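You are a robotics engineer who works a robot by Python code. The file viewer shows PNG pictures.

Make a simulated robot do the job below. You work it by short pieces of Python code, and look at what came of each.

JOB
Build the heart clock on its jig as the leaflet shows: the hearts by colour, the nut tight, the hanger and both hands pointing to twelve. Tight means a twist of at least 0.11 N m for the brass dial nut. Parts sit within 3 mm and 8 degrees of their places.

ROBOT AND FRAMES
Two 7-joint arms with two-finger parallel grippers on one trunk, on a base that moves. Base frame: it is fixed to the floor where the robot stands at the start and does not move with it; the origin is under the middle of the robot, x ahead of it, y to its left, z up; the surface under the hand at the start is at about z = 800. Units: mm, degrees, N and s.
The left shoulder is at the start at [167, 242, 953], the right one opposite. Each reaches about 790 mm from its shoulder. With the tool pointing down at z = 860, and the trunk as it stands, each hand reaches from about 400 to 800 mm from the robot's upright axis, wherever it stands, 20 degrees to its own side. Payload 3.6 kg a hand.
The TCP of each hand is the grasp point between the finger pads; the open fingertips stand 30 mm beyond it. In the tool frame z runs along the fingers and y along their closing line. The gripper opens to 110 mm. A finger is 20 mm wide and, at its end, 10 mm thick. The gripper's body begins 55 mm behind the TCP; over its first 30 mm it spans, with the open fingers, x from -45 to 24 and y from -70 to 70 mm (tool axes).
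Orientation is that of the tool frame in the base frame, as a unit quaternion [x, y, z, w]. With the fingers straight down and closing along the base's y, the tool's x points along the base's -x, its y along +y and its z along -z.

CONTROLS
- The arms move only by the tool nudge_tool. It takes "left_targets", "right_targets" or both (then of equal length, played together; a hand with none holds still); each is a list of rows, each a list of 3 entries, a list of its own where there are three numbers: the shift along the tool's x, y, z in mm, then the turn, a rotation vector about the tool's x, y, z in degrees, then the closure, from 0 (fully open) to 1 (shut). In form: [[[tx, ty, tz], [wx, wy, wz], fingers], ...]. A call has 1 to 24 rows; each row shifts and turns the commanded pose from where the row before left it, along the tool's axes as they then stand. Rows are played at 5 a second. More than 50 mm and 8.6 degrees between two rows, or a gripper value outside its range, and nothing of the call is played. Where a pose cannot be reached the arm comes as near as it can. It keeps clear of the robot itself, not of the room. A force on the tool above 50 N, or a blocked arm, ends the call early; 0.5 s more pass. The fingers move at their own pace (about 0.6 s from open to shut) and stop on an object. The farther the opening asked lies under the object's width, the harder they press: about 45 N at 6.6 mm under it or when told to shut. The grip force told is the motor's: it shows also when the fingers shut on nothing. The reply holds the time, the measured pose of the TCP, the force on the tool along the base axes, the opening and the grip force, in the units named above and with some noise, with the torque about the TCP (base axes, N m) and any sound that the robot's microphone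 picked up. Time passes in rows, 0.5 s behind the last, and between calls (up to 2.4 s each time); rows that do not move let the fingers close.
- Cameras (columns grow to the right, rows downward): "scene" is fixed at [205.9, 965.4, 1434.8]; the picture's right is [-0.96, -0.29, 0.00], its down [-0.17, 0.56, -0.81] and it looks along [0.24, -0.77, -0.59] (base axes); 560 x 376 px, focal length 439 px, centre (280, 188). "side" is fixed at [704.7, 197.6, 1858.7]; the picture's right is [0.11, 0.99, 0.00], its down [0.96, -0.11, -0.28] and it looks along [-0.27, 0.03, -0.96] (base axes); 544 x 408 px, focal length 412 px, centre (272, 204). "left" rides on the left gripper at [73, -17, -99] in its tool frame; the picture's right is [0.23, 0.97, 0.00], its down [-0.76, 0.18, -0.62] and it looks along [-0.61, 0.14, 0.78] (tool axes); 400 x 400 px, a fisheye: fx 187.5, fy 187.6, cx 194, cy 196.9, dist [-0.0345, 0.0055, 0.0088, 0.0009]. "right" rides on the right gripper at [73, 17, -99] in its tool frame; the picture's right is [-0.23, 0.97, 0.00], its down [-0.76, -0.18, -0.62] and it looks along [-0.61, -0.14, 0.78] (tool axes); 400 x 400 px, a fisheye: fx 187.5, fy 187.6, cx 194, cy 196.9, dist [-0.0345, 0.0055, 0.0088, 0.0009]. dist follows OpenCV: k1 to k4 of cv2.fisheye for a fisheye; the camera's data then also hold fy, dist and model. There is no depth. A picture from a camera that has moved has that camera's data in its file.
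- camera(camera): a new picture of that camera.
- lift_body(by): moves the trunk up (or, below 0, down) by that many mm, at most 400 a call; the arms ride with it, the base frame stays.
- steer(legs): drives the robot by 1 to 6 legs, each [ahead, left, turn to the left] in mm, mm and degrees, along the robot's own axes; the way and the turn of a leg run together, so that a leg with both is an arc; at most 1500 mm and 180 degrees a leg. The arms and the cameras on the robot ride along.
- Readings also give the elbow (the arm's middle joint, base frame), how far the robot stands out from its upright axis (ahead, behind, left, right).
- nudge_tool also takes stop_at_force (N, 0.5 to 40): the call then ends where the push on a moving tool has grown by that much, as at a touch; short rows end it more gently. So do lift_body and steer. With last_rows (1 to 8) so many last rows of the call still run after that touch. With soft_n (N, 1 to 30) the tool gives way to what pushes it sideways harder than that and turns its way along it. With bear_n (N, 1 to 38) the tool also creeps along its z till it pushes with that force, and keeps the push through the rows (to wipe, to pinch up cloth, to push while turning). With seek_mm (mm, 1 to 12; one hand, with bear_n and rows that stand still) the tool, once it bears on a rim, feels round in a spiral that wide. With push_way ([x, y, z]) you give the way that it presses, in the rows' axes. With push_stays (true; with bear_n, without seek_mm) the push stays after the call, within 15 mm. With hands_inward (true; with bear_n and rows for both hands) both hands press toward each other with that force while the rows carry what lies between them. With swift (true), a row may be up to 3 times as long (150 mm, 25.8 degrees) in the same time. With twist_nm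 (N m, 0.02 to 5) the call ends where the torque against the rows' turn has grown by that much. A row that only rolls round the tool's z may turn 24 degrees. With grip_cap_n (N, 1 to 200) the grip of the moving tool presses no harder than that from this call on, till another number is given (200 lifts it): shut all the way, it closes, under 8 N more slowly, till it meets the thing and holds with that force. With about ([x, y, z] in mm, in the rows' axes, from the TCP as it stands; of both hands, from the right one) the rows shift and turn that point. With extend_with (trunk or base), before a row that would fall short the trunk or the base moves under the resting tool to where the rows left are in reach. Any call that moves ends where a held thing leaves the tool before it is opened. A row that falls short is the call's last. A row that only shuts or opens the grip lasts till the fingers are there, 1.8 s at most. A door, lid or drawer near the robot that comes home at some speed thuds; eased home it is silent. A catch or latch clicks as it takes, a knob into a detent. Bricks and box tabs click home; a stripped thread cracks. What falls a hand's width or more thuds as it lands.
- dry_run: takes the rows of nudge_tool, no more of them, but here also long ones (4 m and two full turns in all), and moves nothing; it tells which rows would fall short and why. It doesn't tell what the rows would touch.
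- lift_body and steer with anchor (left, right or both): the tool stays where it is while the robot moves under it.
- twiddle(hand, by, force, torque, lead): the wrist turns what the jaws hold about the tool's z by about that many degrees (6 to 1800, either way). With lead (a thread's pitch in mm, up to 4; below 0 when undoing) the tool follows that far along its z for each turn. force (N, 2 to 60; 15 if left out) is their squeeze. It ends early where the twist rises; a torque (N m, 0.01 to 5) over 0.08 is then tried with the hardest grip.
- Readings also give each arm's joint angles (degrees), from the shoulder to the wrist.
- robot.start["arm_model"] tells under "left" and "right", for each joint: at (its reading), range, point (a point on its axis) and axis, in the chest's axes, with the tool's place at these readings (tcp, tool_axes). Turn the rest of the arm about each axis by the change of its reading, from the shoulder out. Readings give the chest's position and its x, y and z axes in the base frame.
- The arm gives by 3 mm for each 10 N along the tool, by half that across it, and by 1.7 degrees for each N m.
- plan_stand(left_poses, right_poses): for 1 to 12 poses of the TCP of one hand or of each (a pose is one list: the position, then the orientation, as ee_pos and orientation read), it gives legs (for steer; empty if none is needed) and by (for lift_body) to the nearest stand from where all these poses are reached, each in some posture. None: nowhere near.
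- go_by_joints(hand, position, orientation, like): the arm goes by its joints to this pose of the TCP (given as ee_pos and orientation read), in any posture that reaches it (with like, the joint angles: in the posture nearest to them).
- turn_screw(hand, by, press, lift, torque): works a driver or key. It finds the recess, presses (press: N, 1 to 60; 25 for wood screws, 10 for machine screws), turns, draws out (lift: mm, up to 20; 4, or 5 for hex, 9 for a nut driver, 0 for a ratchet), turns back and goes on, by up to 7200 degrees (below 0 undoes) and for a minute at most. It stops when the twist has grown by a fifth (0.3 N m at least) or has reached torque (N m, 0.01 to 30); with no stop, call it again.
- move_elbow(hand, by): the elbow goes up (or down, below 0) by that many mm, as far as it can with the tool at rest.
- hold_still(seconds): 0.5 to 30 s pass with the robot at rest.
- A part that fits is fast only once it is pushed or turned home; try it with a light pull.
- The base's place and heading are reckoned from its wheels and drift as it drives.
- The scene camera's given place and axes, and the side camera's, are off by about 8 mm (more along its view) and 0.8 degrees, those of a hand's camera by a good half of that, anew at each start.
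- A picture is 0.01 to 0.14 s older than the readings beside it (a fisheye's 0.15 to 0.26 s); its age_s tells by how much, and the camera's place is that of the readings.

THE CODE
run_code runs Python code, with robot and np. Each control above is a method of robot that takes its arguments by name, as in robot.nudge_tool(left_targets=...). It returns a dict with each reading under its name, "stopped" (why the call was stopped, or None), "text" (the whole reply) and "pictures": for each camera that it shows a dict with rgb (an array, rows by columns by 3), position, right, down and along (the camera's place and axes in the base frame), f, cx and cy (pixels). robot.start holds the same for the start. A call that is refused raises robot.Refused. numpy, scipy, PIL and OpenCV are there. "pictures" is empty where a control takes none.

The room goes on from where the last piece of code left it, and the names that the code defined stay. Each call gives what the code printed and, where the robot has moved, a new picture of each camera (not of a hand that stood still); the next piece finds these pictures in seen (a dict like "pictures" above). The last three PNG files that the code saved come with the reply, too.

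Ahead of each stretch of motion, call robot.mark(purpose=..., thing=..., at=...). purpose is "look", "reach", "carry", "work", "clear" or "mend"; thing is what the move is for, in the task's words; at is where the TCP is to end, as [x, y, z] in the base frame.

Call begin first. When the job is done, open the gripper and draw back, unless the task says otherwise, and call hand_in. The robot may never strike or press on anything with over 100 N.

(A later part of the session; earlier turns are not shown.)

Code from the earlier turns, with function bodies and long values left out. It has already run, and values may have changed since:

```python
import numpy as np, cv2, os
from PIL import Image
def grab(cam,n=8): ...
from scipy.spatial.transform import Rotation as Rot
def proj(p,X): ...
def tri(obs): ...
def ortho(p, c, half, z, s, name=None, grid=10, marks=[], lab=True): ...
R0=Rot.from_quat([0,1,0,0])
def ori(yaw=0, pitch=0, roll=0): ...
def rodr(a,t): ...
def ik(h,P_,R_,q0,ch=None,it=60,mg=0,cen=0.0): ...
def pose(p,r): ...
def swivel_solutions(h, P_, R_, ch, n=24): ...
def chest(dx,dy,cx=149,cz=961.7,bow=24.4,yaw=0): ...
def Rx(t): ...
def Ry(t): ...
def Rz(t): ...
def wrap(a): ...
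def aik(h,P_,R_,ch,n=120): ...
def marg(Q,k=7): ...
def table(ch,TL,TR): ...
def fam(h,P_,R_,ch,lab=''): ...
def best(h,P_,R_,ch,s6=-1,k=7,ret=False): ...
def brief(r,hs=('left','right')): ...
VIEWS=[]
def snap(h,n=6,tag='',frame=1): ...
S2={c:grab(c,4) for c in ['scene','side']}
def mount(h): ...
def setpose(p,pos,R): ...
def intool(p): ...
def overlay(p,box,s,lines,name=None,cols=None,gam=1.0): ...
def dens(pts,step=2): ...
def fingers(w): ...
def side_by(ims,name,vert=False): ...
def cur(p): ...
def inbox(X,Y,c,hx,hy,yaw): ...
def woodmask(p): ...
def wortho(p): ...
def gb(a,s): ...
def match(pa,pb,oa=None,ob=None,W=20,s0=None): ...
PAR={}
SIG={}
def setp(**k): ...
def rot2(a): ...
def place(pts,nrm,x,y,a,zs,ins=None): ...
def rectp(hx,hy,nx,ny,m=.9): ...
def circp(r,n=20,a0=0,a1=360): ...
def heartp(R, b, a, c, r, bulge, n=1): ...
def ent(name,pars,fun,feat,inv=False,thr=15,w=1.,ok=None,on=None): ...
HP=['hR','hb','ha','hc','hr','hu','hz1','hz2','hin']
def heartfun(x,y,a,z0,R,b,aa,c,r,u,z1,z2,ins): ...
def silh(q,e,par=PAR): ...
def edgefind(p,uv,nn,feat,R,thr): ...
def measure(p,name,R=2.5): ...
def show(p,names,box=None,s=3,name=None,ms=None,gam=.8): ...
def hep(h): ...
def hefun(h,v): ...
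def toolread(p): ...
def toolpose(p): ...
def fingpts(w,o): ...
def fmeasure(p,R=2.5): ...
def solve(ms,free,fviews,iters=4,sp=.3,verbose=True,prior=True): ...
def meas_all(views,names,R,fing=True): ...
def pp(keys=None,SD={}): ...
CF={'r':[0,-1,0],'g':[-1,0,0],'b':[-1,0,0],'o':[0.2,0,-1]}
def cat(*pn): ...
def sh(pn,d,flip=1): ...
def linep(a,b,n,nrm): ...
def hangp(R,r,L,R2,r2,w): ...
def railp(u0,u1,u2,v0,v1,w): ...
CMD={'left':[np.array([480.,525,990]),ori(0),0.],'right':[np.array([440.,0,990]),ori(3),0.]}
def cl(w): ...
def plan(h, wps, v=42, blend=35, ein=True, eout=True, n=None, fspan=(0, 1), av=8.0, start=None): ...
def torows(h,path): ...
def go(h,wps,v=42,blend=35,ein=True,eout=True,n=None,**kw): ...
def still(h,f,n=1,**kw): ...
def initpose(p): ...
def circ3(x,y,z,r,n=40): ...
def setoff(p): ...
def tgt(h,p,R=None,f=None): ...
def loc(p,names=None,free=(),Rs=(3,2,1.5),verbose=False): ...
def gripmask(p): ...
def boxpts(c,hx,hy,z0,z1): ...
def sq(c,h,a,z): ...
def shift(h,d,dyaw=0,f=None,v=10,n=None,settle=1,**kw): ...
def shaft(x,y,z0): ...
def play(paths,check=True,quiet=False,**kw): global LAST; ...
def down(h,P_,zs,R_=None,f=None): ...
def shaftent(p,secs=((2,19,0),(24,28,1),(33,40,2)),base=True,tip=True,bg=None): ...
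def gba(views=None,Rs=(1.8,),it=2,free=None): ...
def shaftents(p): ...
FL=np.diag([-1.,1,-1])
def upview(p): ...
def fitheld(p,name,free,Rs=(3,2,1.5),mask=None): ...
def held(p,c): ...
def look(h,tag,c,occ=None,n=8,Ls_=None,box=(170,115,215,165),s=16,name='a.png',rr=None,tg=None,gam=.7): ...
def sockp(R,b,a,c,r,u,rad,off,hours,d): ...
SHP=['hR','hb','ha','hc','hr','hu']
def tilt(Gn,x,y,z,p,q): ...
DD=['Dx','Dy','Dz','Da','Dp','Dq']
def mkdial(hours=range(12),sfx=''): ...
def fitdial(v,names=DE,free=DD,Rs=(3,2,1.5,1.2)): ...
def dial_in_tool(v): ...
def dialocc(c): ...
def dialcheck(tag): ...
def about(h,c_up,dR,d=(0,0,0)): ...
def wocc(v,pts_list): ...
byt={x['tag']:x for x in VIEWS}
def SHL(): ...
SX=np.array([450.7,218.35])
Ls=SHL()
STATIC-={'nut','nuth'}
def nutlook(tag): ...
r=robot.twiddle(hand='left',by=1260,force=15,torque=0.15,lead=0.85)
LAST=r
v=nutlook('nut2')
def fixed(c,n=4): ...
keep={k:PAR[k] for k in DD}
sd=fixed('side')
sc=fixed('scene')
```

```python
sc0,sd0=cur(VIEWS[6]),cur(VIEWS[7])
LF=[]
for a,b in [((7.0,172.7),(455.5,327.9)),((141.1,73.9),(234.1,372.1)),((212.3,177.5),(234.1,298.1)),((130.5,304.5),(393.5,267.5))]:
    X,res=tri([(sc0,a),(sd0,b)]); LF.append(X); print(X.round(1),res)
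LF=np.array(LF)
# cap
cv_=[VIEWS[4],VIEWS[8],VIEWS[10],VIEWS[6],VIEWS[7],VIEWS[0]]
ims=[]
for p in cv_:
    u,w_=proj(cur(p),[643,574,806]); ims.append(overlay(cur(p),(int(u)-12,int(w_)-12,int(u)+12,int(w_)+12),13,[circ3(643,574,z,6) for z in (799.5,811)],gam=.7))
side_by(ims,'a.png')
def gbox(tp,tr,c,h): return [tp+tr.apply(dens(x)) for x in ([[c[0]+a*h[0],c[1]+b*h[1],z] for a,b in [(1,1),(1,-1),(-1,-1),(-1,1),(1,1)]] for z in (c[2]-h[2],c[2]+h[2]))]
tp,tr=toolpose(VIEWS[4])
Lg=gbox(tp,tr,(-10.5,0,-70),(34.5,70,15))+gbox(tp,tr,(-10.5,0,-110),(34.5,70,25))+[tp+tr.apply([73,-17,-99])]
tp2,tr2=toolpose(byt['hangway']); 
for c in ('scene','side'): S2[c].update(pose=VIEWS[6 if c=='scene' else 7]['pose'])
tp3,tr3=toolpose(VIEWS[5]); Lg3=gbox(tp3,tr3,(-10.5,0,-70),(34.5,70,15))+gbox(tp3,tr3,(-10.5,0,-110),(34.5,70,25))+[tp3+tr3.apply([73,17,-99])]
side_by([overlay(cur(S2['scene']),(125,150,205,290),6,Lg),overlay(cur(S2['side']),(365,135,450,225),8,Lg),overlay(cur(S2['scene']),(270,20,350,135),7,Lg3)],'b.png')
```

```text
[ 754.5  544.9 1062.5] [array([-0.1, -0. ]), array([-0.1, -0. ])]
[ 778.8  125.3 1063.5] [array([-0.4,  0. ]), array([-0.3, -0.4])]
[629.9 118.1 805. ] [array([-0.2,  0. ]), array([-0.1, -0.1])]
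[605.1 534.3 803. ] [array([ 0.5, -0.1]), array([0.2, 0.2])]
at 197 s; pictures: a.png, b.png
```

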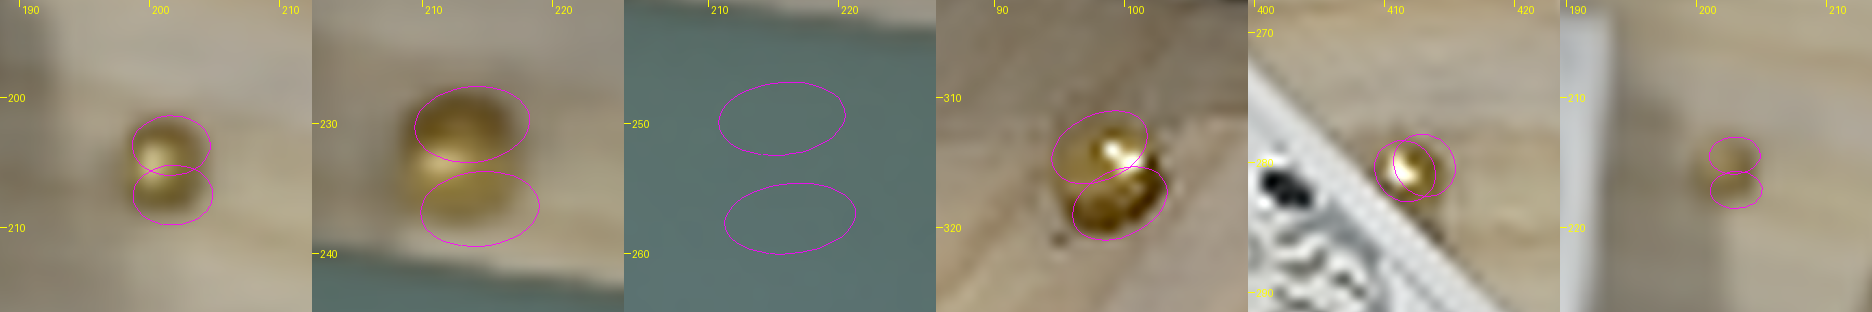

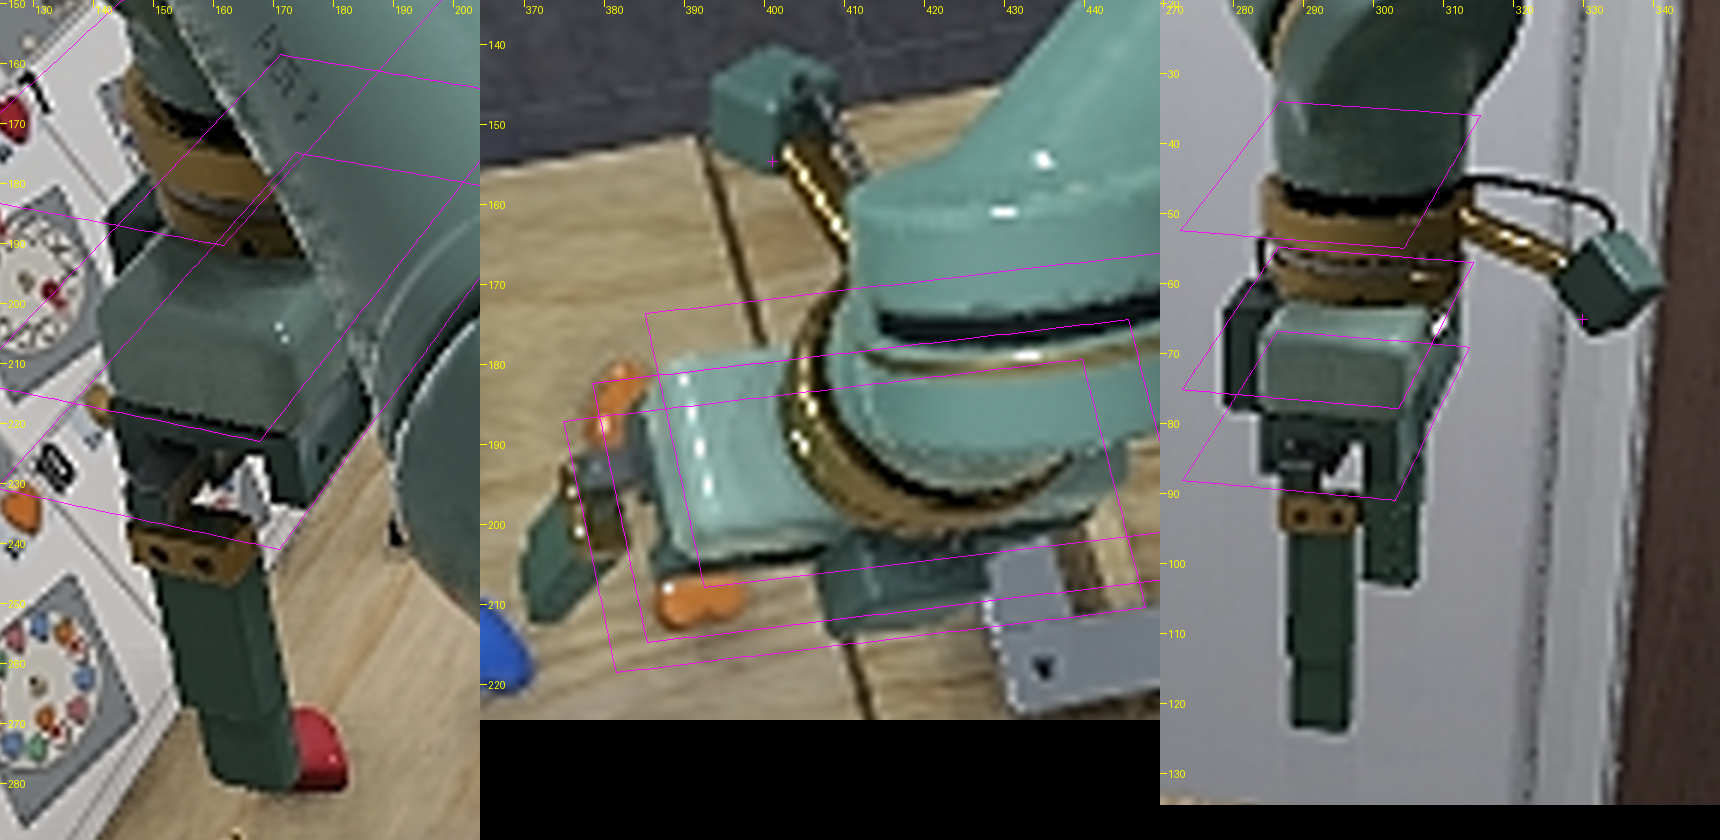

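```python
VAR={h:np.array([.6,.6,.8])**2 for h in CMD}
def sync(v,long=False):
    h=v['cam']; off=toolpose(v)[0]-CMD[h][0]; R_=(1.1 if long else .5)**2; K=VAR[h]/(VAR[h]+R_); CMD[h][0]=CMD[h][0]+K*off; VAR[h]=VAR[h]*(1-K)+.1**2
    dr=(toolpose(v)[1]*CMD[h][1].inv()).as_rotvec(); CMD[h][1]=Rot.from_rotvec(dr*[.25,.25,.3])*CMD[h][1]
def stopped(h): VAR[h]=VAR[h]+np.array([.5,.5,1.2])**2
def see(h,tag,occ=None,free=(),long=False,extra=(),n=6):
    global LAST
    for k in range(2):
        v=snap(h,n,tag); v['occ']=occ or []; loc(v,list(STATIC)+list(extra),free=free); v['off']=True
        if np.linalg.norm(toolpose(v)[0]-v['tr'][0])<2.4 or k: break
        LAST=robot.hold_still(seconds=0.5)
    sync(v,long); return v
HLEN=(PAR['ha']+PAR['hR']-PAR['hc']-PAR['hr'])/2
NAME={'r':'red heart','b':'blue heart','g':'green heart','o':'orange heart'}
def hgrasp(k,mode):
    a=PAR[k+'a']; c=np.array([PAR[k+'x'],PAR[k+'y']])+rot2(a)@[HLEN if mode=='axis' else 4.5,0]
    return np.r_[c,PAR['zt']+35.8],a-(90 if mode=='axis' else 0)
def approach(h,k,mode,zc=900,zend=12,v=42):
    g,ya=hgrasp(k,mode); p0=CMD[h][0]; w=[]
    if p0[2]<zc-8: w.append(((p0[0],p0[1],zc),))
    w+=[((g[0],g[1],zc),ori(ya),cl(41)),(g+[0,0,zend],)]
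    return plan(h,w,v=v,blend=[14,35] if len(w)==3 else 35)
HOLD={}
def grip_heart(h,k,mode):
    g,ya=hgrasp(k,mode); robot.mark(purpose='reach',thing=NAME[k[0]],at=list(g))
    z0=CMD[h][0][2]; zs=[z0-(z0-g[2])*t for t in (.45,.8,1)]
    r=play({h:down(h,g,zs,ori(ya),cl(39))+[(g,ori(ya),1.)]*2},grip_cap_n=25)
    assert not r['stopped'] and 27<r[h+'_grip_width']<33,'grip'
    STATIC.discard(k); v=see(h,k+'grip',occ=[np.vstack([circ3(0,0,z,19) for z in (25,36)])]); tp,tr=toolpose(v)
    # in-hand pose
    setp(Kx=(0 if mode=='axis' else -4.5,2),Ky=(-HLEN if mode=='axis' else 0,.3),Ka=(90 if mode=='axis' else 0,2 if mode=='axis' else 5),Kz=(PAR['zt']-tp[2],.3))
    ent('heldh',['Kx','Ky','Ka','Kz']+HP,heartfun,CF[k[0]],thr=18)
    HOLD[h]=dict(k=k,mode=mode,w=r[h+'_grip_width']); return v
def fingmask(p,d=3):
    m=np.zeros((400,400),np.uint8); q=intool(p); w=p['read'][p['cam']+'_grip_width']/2
    for s in (1,-1):
        pts=np.array([[x,s*y,z] for x in (-10,10) for y in (w+.5,w+12) for z in np.linspace(-20,30.5,5)]); cv2.fillConvexPoly(m,cv2.convexHull(np.round(proj(q,pts)).astype(np.int32)),1)
    return cv2.dilate(m,np.ones((d,d),np.uint8))
def socket(hr):
    t=np.radians(-30*hr); return np.array([PAR['Dx'],PAR['Dy']])+rot2(PAR['Da'])@[PAR['srad']*np.cos(t)+SOFF,PAR['srad']*np.sin(t)]
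SOFF=PAR['soff']+((PAR['ka']+PAR['kR']-PAR['kc']-PAR['kr'])/2-HLEN); print('SOFF',SOFF,HLEN)
def heart_target(h,hr,dz):
    ya=PAR['Da']-PAR['Ka']; c=socket(hr)-rot2(ya)@[PAR['Kx'],PAR['Ky']]
    return np.r_[c,DZ+dz-PAR['Kz']],ya
DZ=839.3; HOCC=[np.vstack([circ3(0,0,z,19) for z in (25,36)])]
def heart_err(h,v,hr):
    w=held(v,[PAR['Kx'],PAR['Ky'],PAR['Kz']]); ya=(toolpose(v)[1]*R0.inv()).as_euler('ZYX',degrees=True)[0]+PAR['Ka']
    e=np.r_[w[:2]-socket(hr),w[2]-DZ]; print('heart vs socket',e.round(2),'yaw',round(ya-PAR['Da'],2)); return e,ya-PAR['Da'],w,ya
def outline(x,y,a,z): p=place(*heartp(*[PAR[k] for k in SHP],n=2),x,y,a,[z])[0][0]; return np.vstack([p,p[:1]])
def carry_heart(h,hr,zc=900,name='a.png'):
    k=HOLD[h]['k']; g,ya=heart_target(h,hr,7); p0=CMD[h][0]
    robot.mark(purpose='carry',thing=NAME[k[0]],at=[g[0],g[1],g[2]-7])
    pth=plan(h,[((p0[0],p0[1],zc),),((g[0],g[1],zc),ori(ya)),(g,)],v=40,blend=[32,16])
    r=play({h:pth+[pth[-1]]}); assert not r['stopped'] and abs(r[h+'_grip_width']-HOLD[h]['w'])<1,'lost'
    v=see(h,k+'above',occ=HOCC,free=['Dx','Dy','Da'],long=True)
    q,m=fitheld(v,'heldh',['Kx','Ky','Ka'],Rs=(3,2,1.3),mask=fingmask(v))
    e,da,w,ya=heart_err(h,v,hr)
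    if name: side_by([show(q,['heldh'],(165,135,232,202),10,ms=m),overlay(cur(v),(165,135,232,202),10,[outline(*socket(hr),PAR['Da'],DZ+2.7)],gam=.8)],name)
    return v
setp(Dx=(PAR['Dx'],3),Dy=(PAR['Dy'],3),Da=(PAR['Da'],3),Dz=(839.6,1))
CMD['left'][0]=np.array([450.5,218.4,876.2]); CMD['left'][1]=ori(-171.55)
robot.mark(purpose='reach',thing='red heart',at=list(hgrasp('r1','axis')[0]))
r=play({'left':approach('left','r1','axis',zc=912)})
v=grip_heart('left','r1','axis')
v=carry_heart('left',12)
```

```text
SOFF -0.20958648004194924 -2.1278673319039965
t=200.5 stopped=None
 left p=[561.4, 449.3, 845.1] ypr=[-1.05e+02 -2.00e-01  1.00e-01] F=[0.6, 0.1, 0.4] T=[0.0, -0.01, 0.01] w=40.8 gf=0.2 q=[78, 42, -98, 85, 101, -81, -36]
t=202.3 stopped=None
 left p=[559.7, 450.2, 834.7] ypr=[-1.05e+02 -1.00e-01  3.00e-01] F=[-0.1, 0.5, 0.4] T=[0.03, 0.02, 0.03] w=31.0 gf=22.5 q=[77, 41, -98, 84, 100, -80, -37]
tool left [560.3  450.31 834.86] [-104.97   -0.16    0.29] off [-0.18  0.36 -0.37] [-0.23 -0.24 -0.15]
  vs reading [-0.35 -0.09  0.36] n 86 med 0.4
t=205.0 stopped=None
 left p=[534.1, 226.6, 881.0] ypr=[-85.4  -0.2  -0.1] F=[-0.1, 0.5, 0.3] T=[0.03, 0.02, 0.01] w=31.0 gf=22.3 q=[85, 13, -104, 82, 106, -86, 11]
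tool left [534.55 226.5  879.99] [-85.43  -0.22  -0.  ] off [ 0.65  0.9  -1.74] [-0.22 -0.02  0.11]
  vs reading [ 0.02 -0.68 -0.59] n 498 med 0.45
Dx=450.55±0.20, Dy=218.78±0.16, Da=4.30±0.06
Kx=0.67±0.18, Ky=2.11±0.22, Ka=91.16±1.18
heart vs socket [0.68 0.66 5.26] yaw 1.43
at 205 s; pictures: scene, left, side, a.png
```

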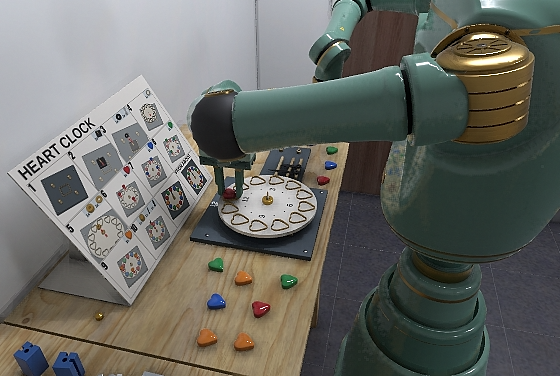

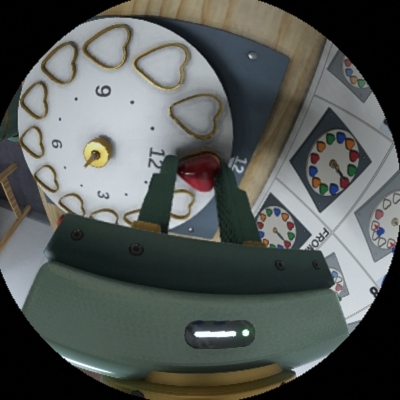

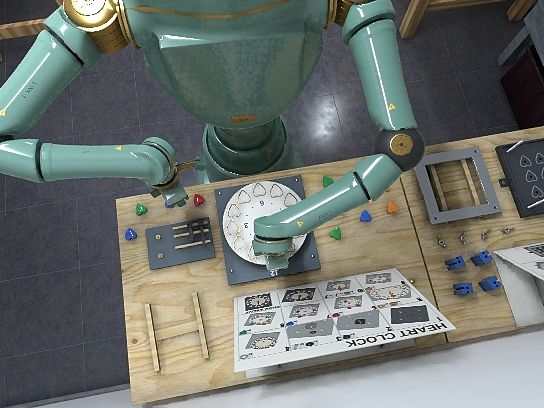

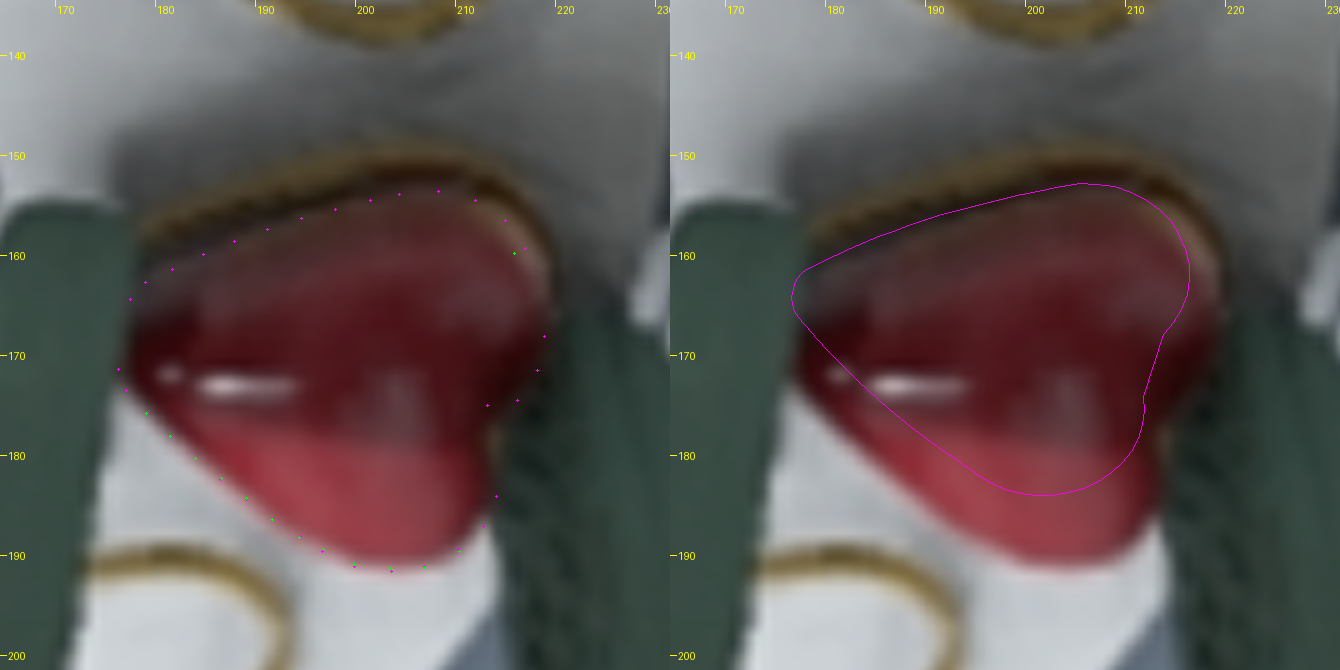

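```python
def inhand(h,vs,name=None):
    qs=[upview(x) for x in vs]
    for q,x in zip(qs,vs): q['gm']=fingmask(x)
    for R in (3,2,1.3):
        m=[y for y in [measure(q,'heldh',R) for q in qs] if y]; SD=solve(m,['Kx','Ky','Ka'],[],3,verbose=False)
    pp(['Kx','Ky','Ka'],SD)
    return [show(q,['heldh'],(165,135,232,202),9,ms=m) for q in qs]
byt={x['tag']:x for x in VIEWS}
side_by(inhand('left',[byt['r1grip'],v]),'a.png'); heart_err('left',v,12)
```

```text
Kx=0.71±0.13, Ky=2.14±0.18, Ka=91.32±0.91
heart vs socket [0.71 0.63 5.26] yaw 1.59
at 205 s; pictures: a.png
```

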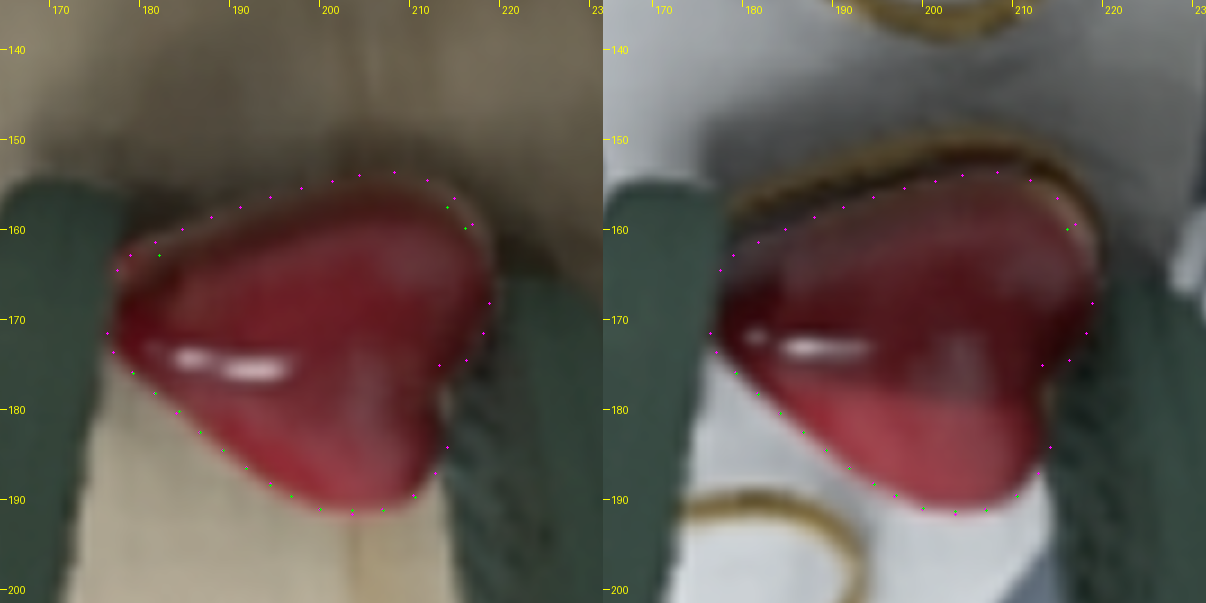

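```python
def table_inhand(k,vg):
    tp,tr=toolpose(vg); c=FL@tr.inv().apply(np.array([PAR[k+'x'],PAR[k+'y'],PAR['zt']])-tp); ya=PAR[k+'a']-(tr*R0.inv()).as_euler('ZYX',degrees=True)[0]
    print('from table pose',c.round(2),round(ya,1)); return c,ya
c,ya=table_inhand('r1',byt['r1grip'])
PAR['Kx']=(PAR['Kx']+c[0])/2; PAR['Ka']=90.4
def set_heart(h,hr,F=3):
    g,ya=heart_target(h,hr,0); z0=CMD[h][0][2]
    zs=[z0-.8]+list(np.arange(g[2]+3.2,g[2]-4,-1.25)); zs=[z for i,z in enumerate(zs) if i==0 or z<zs[0]-.5]
    r=play({h:down(h,g,zs,ori(ya))},stop_at_force=F); stopped(h)
    v=see(h,HOLD[h]['k']+'in',occ=HOCC,free=['Dx','Dy','Da']); return v,heart_err(h,v,hr)
v,e=set_heart('left',12)
overlay(cur(v),(165,135,232,202),10,[outline(*socket(12),PAR['Da'],DZ+2.7)],'a.png',gam=.7)
```

```text
from table pose [  0.2    2.21 -35.44] 90.1
t=206.5 stopped=stopped in row 5 (left hand): the force on the tool changed by as much as was asked; the commanded pose now lies on the row's line, as far along as the tool got
 left p=[533.0, 226.3, 876.4] ypr=[-85.9  -0.2  -0.2] F=[0.0, 0.4, 0.8] T=[-0.04, -0.06, 0.0] w=31.0 gf=22.3 q=[84, 13, -104, 81, 105, -86, 11]
tool left [533.49 225.55 875.84] [-8.593e+01 -1.400e-01 -1.000e-02] off [-0.39  0.04 -0.56] [-0.14  0.    0.17]
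  vs reading [ 0.52 -0.75 -0.89] n 478 med 0.5
Dx=450.28±0.20, Dy=218.82±0.16, Da=4.25±0.06
heart vs socket [-0.12 -0.01  1.11] yaw 0.22
at 207 s; pictures: scene, left, side, a.png
```

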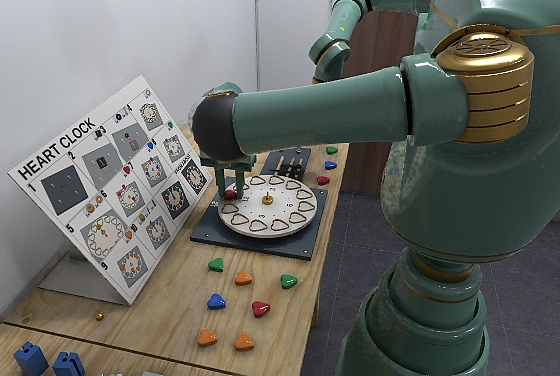

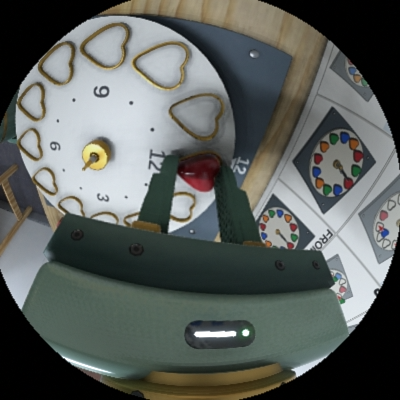

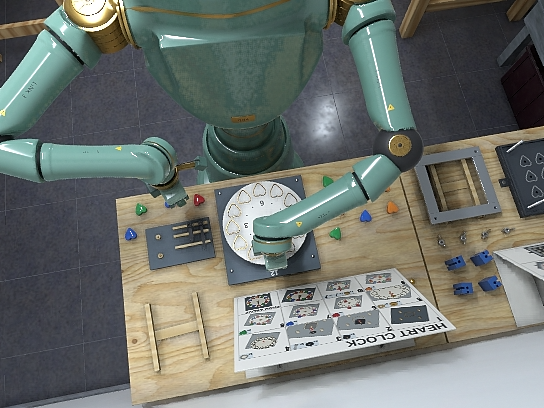

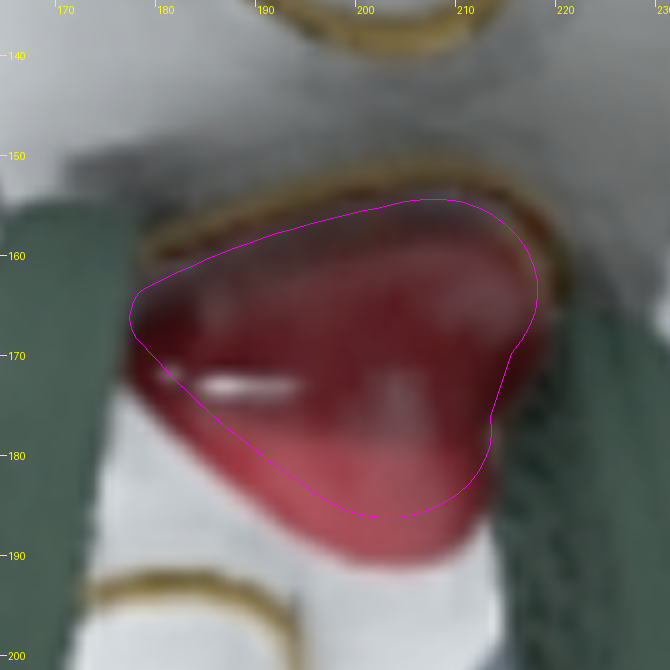

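```python
robot.mark(purpose='work',thing='red heart',at=[533.5,225.5,875.5])
p0,R_,f=CMD['left']
r=play({'left':[(p0,R_,f)]*4},check=False,bear_n=6)
z1=r['left_ee_pos'][2]; p0=CMD['left'][0]
r=play({'left':down('left',p0,[p0[2]+1.5,p0[2]+2.5,p0[2]+3.3,p0[2]+3.3,p0[2]+3.3])},check=False,stop_at_force=9)
v=see('left','r1pull',occ=HOCC,free=['Dx','Dy','Da']); heart_err('left',v,12)
```

```text
t=207.5 stopped=None
 left p=[532.9, 226.3, 876.3] ypr=[-86.   -0.3   0.2] F=[0.8, 1.3, 6.3] T=[0.08, -0.11, -0.01] w=31.0 gf=21.9 q=[84, 12, -104, 82, 105, -86, 11]
t=209.3 stopped=None
 left p=[532.9, 225.2, 877.2] ypr=[-86.   -0.3   0.2] F=[1.0, 1.2, -1.1] T=[0.06, -0.04, -0.03] w=31.0 gf=22.2 q=[85, 13, -104, 82, 105, -86, 11]
tool left [533.09 225.44 876.49] [-85.97  -0.12   0.32] off [-0.55 -0.1  -1.22] [-0.07 -0.33  0.08]
  vs reading [ 0.09 -0.06 -1.25] n 476 med 0.49
Dx=450.25±0.19, Dy=218.67±0.16, Da=4.23±0.06
heart vs socket [-0.3   0.09  1.77] yaw 0.2
at 209 s; pictures: scene, side
```

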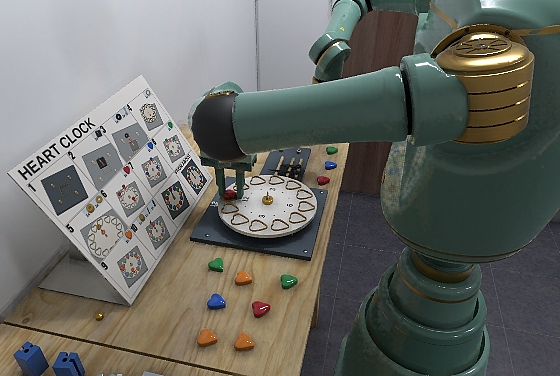

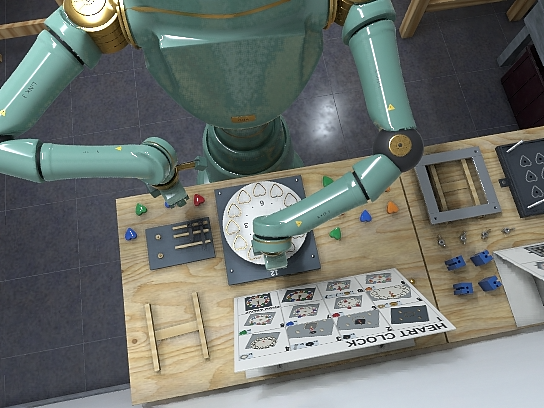

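```python
byt={x['tag']:x for x in VIEWS}; keep={k:PAR[k] for k in DD}; ks={k:SIG[k] for k in DD}
for t in ('r1above','r1in','r1pull'):
    x=byt[t]; SIG['Dp']=SIG['Dq']=3; SIG['Dz']=5
    for R in (1.5,1.3):
        ms=meas_all([x],x['ents'],R,False); SD=solve(ms,DD,[x],2,verbose=False)
    pp(DD,SD); print(toolpose(x)[0].round(2),'dial top at 12:',round(PAR['Dz']-86*np.sin(np.radians(PAR['Dp'])),2)); PAR.update(keep)
SIG.update(ks)
a,b=byt['r1in']['f32'],byt['r1pull']['f32']
side_by([overlay(cur(byt[t]),(165,135,245,215),9,[],gam=.6) for t in ('r1in','r1pull')],'a.png')
```

```text
Dx=450.53±0.21, Dy=218.73±0.17, Dz=840.00±0.31, Da=4.31±0.06, Dp=0.07±0.10, Dq=-0.13±0.10
[534.58 226.49 880.37] dial top at 12: 839.89
Dx=450.20±0.20, Dy=218.66±0.17, Dz=840.38±0.29, Da=4.26±0.06, Dp=0.15±0.10, Dq=-0.11±0.11
[533.45 225.43 876.53] dial top at 12: 840.15
Dx=449.95±0.21, Dy=218.45±0.17, Dz=840.93±0.30, Da=4.24±0.06, Dp=0.01±0.10, Dq=-0.20±0.11
[532.86 225.25 877.61] dial top at 12: 840.91
at 209 s; pictures: a.png
```

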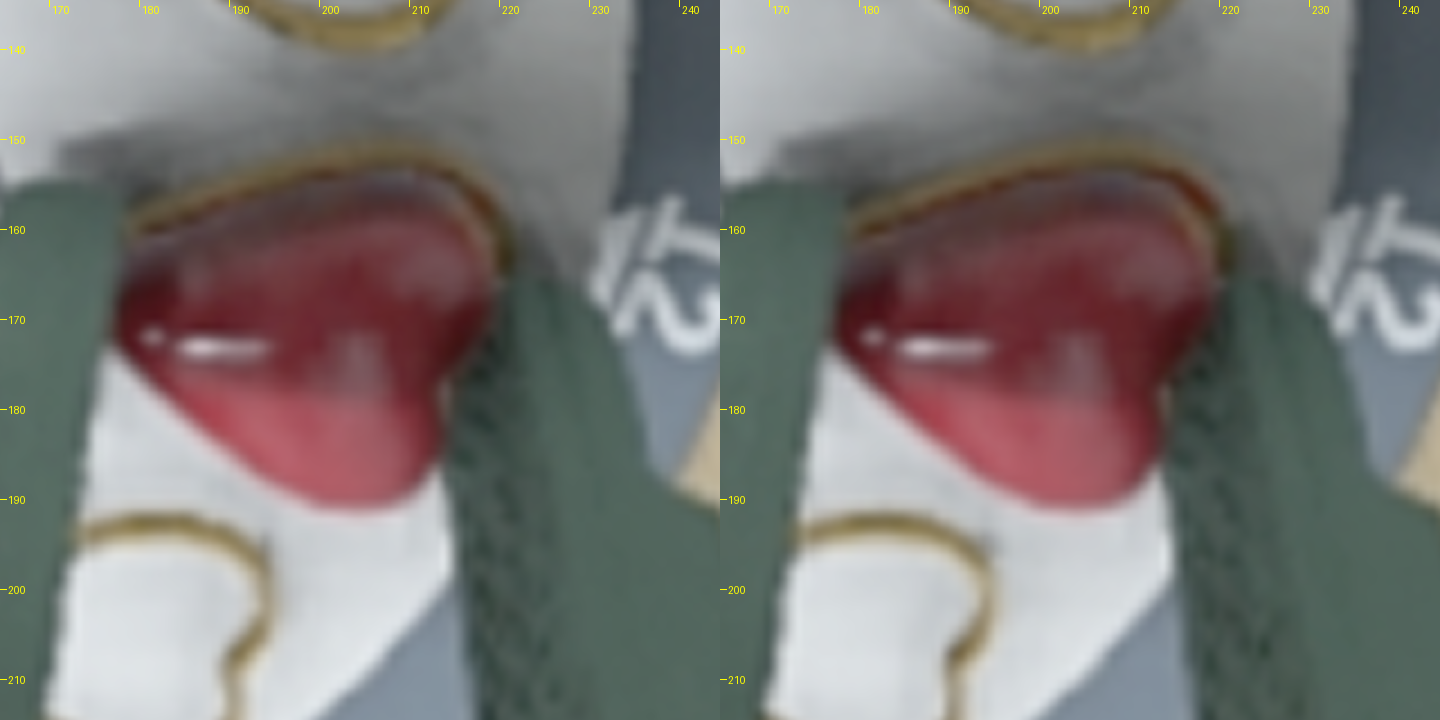

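```python
p0=CMD['left'][0]
r=play({'left':down('left',p0,[p0[2]+.8,p0[2]+1.8,p0[2]+1.8,p0[2]+1.8,p0[2]+1.8])},check=False,stop_at_force=5)
x=snap('left',8,'r1pull2'); x['occ']=HOCC; x['off']=True; keep={k:PAR[k] for k in DD}; SIG['Dp']=SIG['Dq']=3; SIG['Dz']=5
loc(x,free=DD); print('dial top at 12:',round(PAR['Dz']-86*np.sin(np.radians(PAR['Dp'])),2)); PAR.update(keep); SIG.update(ks)
side_by([overlay(cur(y),(165,135,245,215),9,[],gam=.6) for y in (byt['r1in'],x)],'a.png')
```

```text
t=210.5 stopped=None
 left p=[533.1, 226.3, 879.6] ypr=[-85.9  -0.2   0.2] F=[0.3, 0.1, 0.1] T=[-0.01, -0.02, 0.01] w=31.0 gf=22.2 q=[85, 13, -104, 82, 106, -86, 11]
tool left [532.64 225.08 879.62] [-85.91  -0.22   0.15] off [-0.78 -0.42  0.69] [-0.16 -0.08  0.11]
  vs reading [-0.38 -0.81 -0.38] n 494 med 0.47
Dx=450.34±0.21, Dy=218.75±0.17, Dz=839.93±0.31, Da=4.20±0.06, Dp=0.03±0.10, Dq=-0.17±0.11
dial top at 12: 839.88
at 211 s; pictures: scene, side, a.png
```

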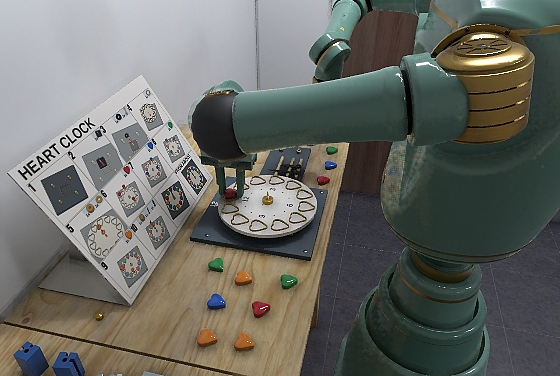

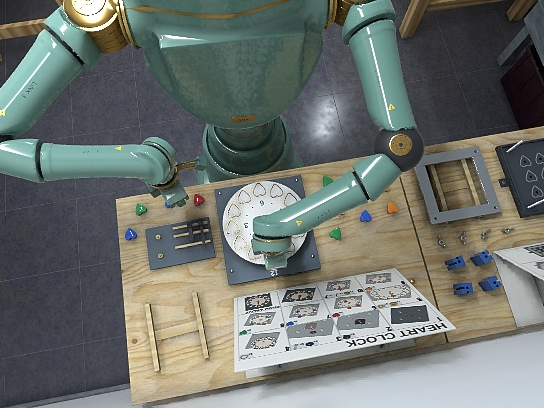

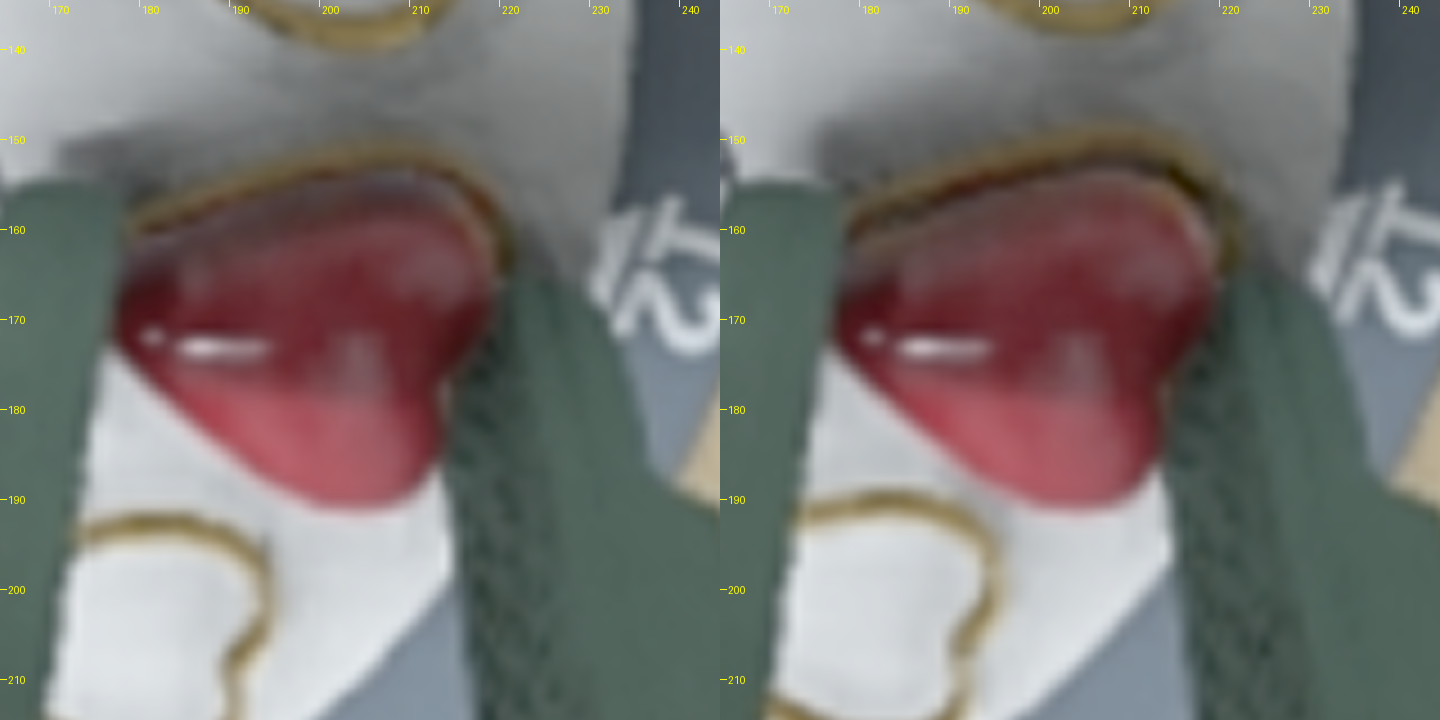

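```python
DZ=840.35   # in the terms of the fitted heart model, from the touch
robot.mark(purpose='carry',thing='red heart',at=[533.8,225.4,875.9])
sync(x); v,e=set_heart('left',12)
EMPTY=set(range(12))
def release_heart(h,hr):
    k=HOLD[h]['k']; p0,R_,_=CMD[h]; robot.mark(purpose='clear',thing=NAME[k[0]],at=[p0[0],p0[1],900])
    r=play({h:[(p0+[0,0,.1],R_,cl(31.5)),(p0+[0,0,.5],R_,cl(35.5))]},check=False,quiet=True)
    c=socket(hr); n='p%d'%(hr%12); setp(**{n+'x':(c[0],1.5),n+'y':(c[1],1.5),n+'a':(PAR['Da'],4),n+'z':(DZ,1.5)})
    ent(n,[n+'x',n+'y',n+'a',n+'z']+HP,heartfun,CF[k[0]],thr=25,w=.6); EMPTY.discard(hr%12); mkdial(sorted(EMPTY) or [0]); PLACED[hr%12]=k
    if not EMPTY: STATIC.difference_update({'Dso','Dsi'})
PLACED={}
def hgrasp(k,mode):
    a=PAR[k+'a']; c=np.array([PAR[k+'x'],PAR[k+'y']])+rot2(a)@[HLEN if mode=='axis' else 4.5,0]
    return np.r_[c,PAR['zt']+35.2],a-(90 if mode=='axis' else 0)
def approach(h,k,mode,zc=900,zend=12,v=42):
    g,ya=hgrasp(k,mode); p0,R_,f0=CMD[h]; w=[];b=[]
    if p0[2]<zc-8: w+=[((p0[0],p0[1],min(p0[2]+12,zc-4)),R_,f0),((p0[0],p0[1],zc+4),R_,cl(38))]; b=[0,11]
    w+=[((g[0],g[1],zc),ori(ya),cl(41)),(g+[0,0,zend],)]
    return plan(h,w,v=v,blend=b+[35])
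def carry_heart(h,hr,zc=900,name='a.png'):
    k=HOLD[h]['k']; vg=VIEWS[-1]; assert vg['tag']==k+'grip'
    c,ya=table_inhand(k,vg); ax=HOLD[h]['mode']=='axis'
    if ax: setp(Kx=(c[0],.25),Ka=(90,.7))
    else: setp(Kx=(c[0],.3),Ka=(ya,1.5))
    ims=inhand(h,[vg])
    g,ya=heart_target(h,hr,7); p0=CMD[h][0]
    robot.mark(purpose='carry',thing=NAME[k[0]],at=[g[0],g[1],g[2]-7])
    pth=plan(h,[((p0[0],p0[1],zc),),((g[0],g[1],zc),ori(ya)),(g,)],v=40,blend=[32,16])
    r=play({h:pth+[pth[-1]]}); assert not r['stopped'] and abs(r[h+'_grip_width']-HOLD[h]['w'])<1,'lost'
    v=see(h,k+'above',occ=HOCC,free=['Dx','Dy','Da'],long=True)
    ims=inhand(h,[vg,v]); e,da,w,ya=heart_err(h,v,hr)
    if name: side_by(ims+[overlay(cur(v),(165,135,232,202),9,[outline(*socket(hr),PAR['Da'],DZ+1.9)],gam=.8)],name)
    return v
if abs(e[0][2])<.9:
    release_heart('left',12)
    robot.mark(purpose='reach',thing='red heart',at=list(hgrasp('r2','axis')[0]))
    r=play({'left':approach('left','r2','axis')})
    v=grip_heart('left','r2','axis')
    v=carry_heart('left',10)
```

```text
t=212.2 stopped=stopped in row 6 (left hand): the force on the tool changed by as much as was asked; the commanded pose now lies on the row's line, as far along as the tool got
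 left p=[532.9, 225.1, 876.2] ypr=[-86.4   0.2   0.1] F=[0.4, 1.1, -0.1] T=[0.04, -0.01, -0.01] w=31.0 gf=22.0 q=[84, 12, -104, 81, 106, -86, 10]
tool left [533.59 225.08 876.28] [-86.28   0.24   0.13] off [ 0.   -0.21  0.08] [ 0.25 -0.11 -0.1 ]
  vs reading [ 0.13  0.01 -0.2 ] n 477 med 0.48
Dx=450.10±0.20, Dy=218.72±0.16, Da=4.12±0.06
heart vs socket [0.22 0.05 0.5 ] yaw 0.0
t=215.6 stopped=None
 left p=[377.8, 478.5, 847.3] ypr=[-61.4  -0.1  -0.4] F=[0.5, 0.4, -0.4] T=[-0.04, -0.05, -0.01] w=40.2 gf=0.0 q=[80, 65, -114, 126, 81, -76, 29]
t=217.4 stopped=None
 left p=[377.5, 476.9, 834.6] ypr=[-61.3  -0.   -0.5] F=[-0.6, -0.9, 1.6] T=[-0.02, 0.0, -0.03] w=31.2 gf=21.5 q=[79, 64, -114, 124, 80, -74, 29]
tool left [378.39 476.36 835.35] [-61.33  -0.09  -0.41] off [-0.72 -0.49  0.72] [-0.28  0.32 -0.16]
  vs reading [ 0.16 -0.25  0.45] n 84 med 0.69
from table pose [ -0.14   3.26 -35.9 ] 90.2
Kx=0.04±0.15, Ky=2.10±0.21, Ka=89.92±0.63
t=219.7 stopped=None
 left p=[486.3, 298.8, 881.7] ypr=[-85.5   0.1   0.1] F=[-0.2, 0.1, 0.2] T=[-0.05, -0.01, -0.02] w=31.2 gf=21.4 q=[86, 28, -106, 102, 100, -85, 17]
tool left [486.14 297.46 882.32] [-8.556e+01  5.000e-02  9.000e-02] off [ 0.84  1.54 -0.95] [ 0.05 -0.08  0.24]
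  vs reading [-0.36 -1.17  0.5 ] n 284 med 0.59
Dx=450.04±0.20, Dy=218.86±0.23, Da=4.23±0.12
Kx=0.08±0.12, Ky=2.04±0.18, Ka=89.94±0.58
heart vs socket [1.04 1.33 6.05] yaw 0.14
at 220 s; pictures: scene, left, side, a.png
```

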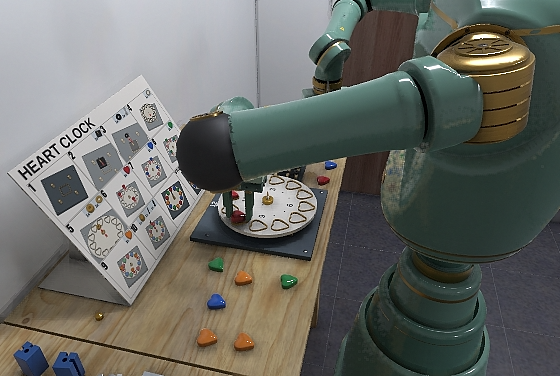

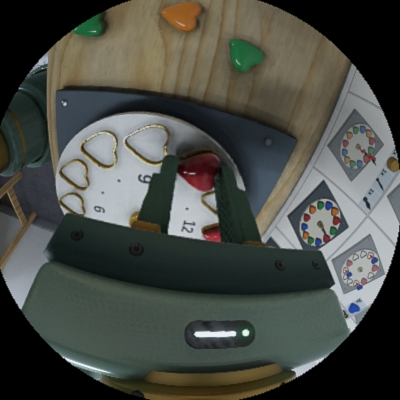

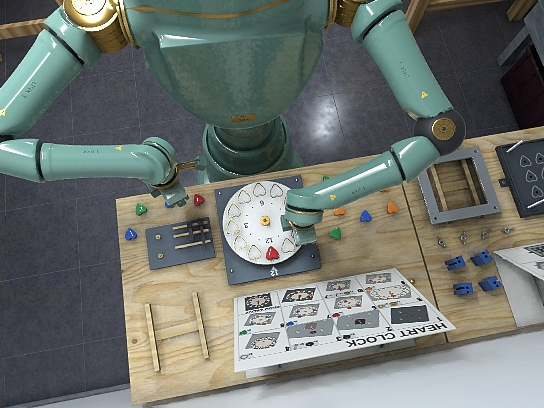

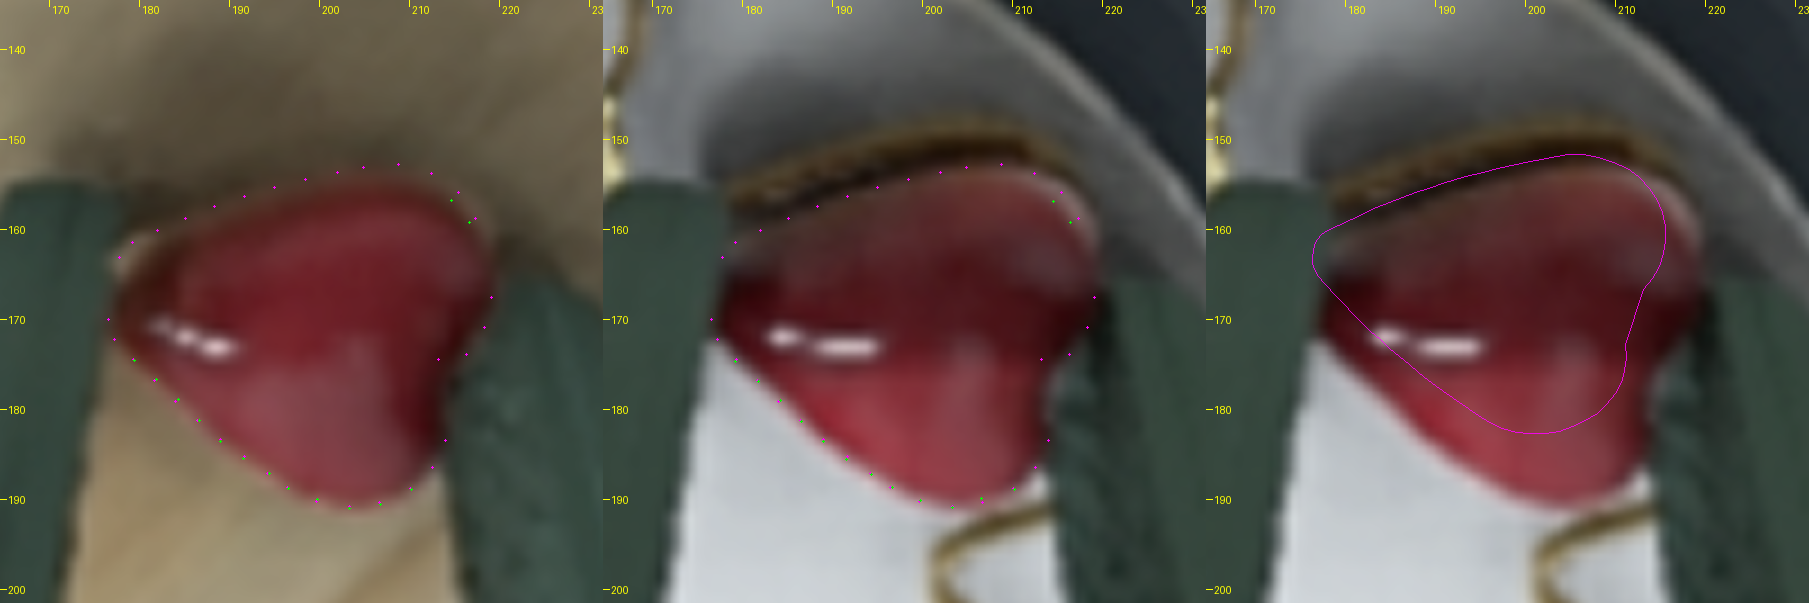

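```python
v,e=set_heart('left',10)
if abs(e[0][2])<1.1:
    robot.mark(purpose='work',thing='red heart',at=list(toolpose(v)[0]))
    p0,R_,f=CMD['left']
    r=play({'left':[(p0,R_,f)]*5},check=False,bear_n=13)
    x=snap('left',8,'r2press'); x['occ']=HOCC; x['off']=True; loc(x); heart_err('left',x,10)
def leaf(p,u0,u1,v0,v1,s=6):
    ex=(LF[2]-LF[3]+LF[1]-LF[0])/2; ey=(LF[3]-LF[0]+LF[2]-LF[1])/2; o=LF.mean(0)-ex/2-ey/2
    W=int((u1-u0)*np.linalg.norm(ex)*s);H=int((v1-v0)*np.linalg.norm(ey)*s)
    X=o+np.linspace(u0,u1,W)[None,:,None]*ex+np.linspace(v0,v1,H)[:,None,None]*ey; uv=proj(cur(p),X).astype(np.float32)
    return Image.fromarray(cv2.remap(p['rgb'],uv[...,0],uv[...,1],cv2.INTER_CUBIC))
byt={x['tag']:x for x in VIEWS}
leaf(v,0,.55,.62,1,7).save('a.png'); leaf(byt['r1above'],.48,1,.62,1,7).save('b.png')
```

```text
t=221.2 stopped=stopped in row 5 (left hand): the force on the tool changed by as much as was asked; the commanded pose now lies on the row's line, as far along as the tool got
 left p=[485.7, 296.9, 877.5] ypr=[-85.5   0.1   0.1] F=[-0.9, -0.4, -0.2] T=[0.0, 0.04, -0.01] w=31.2 gf=22.7 q=[85, 28, -106, 102, 100, -85, 17]
tool left [485.34 296.62 877.59] [-8.554e+01  2.000e-02  1.500e-01] off [0.19 0.45 0.09] [ 0.03 -0.14  0.16]
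  vs reading [-0.34 -0.51 -0.27] n 281 med 0.59
Dx=450.02±0.20, Dy=218.60±0.21, Da=4.17±0.11
heart vs socket [0.22 0.77 1.32] yaw 0.22
at 221 s; pictures: scene, left, side, a.png, b.png
```

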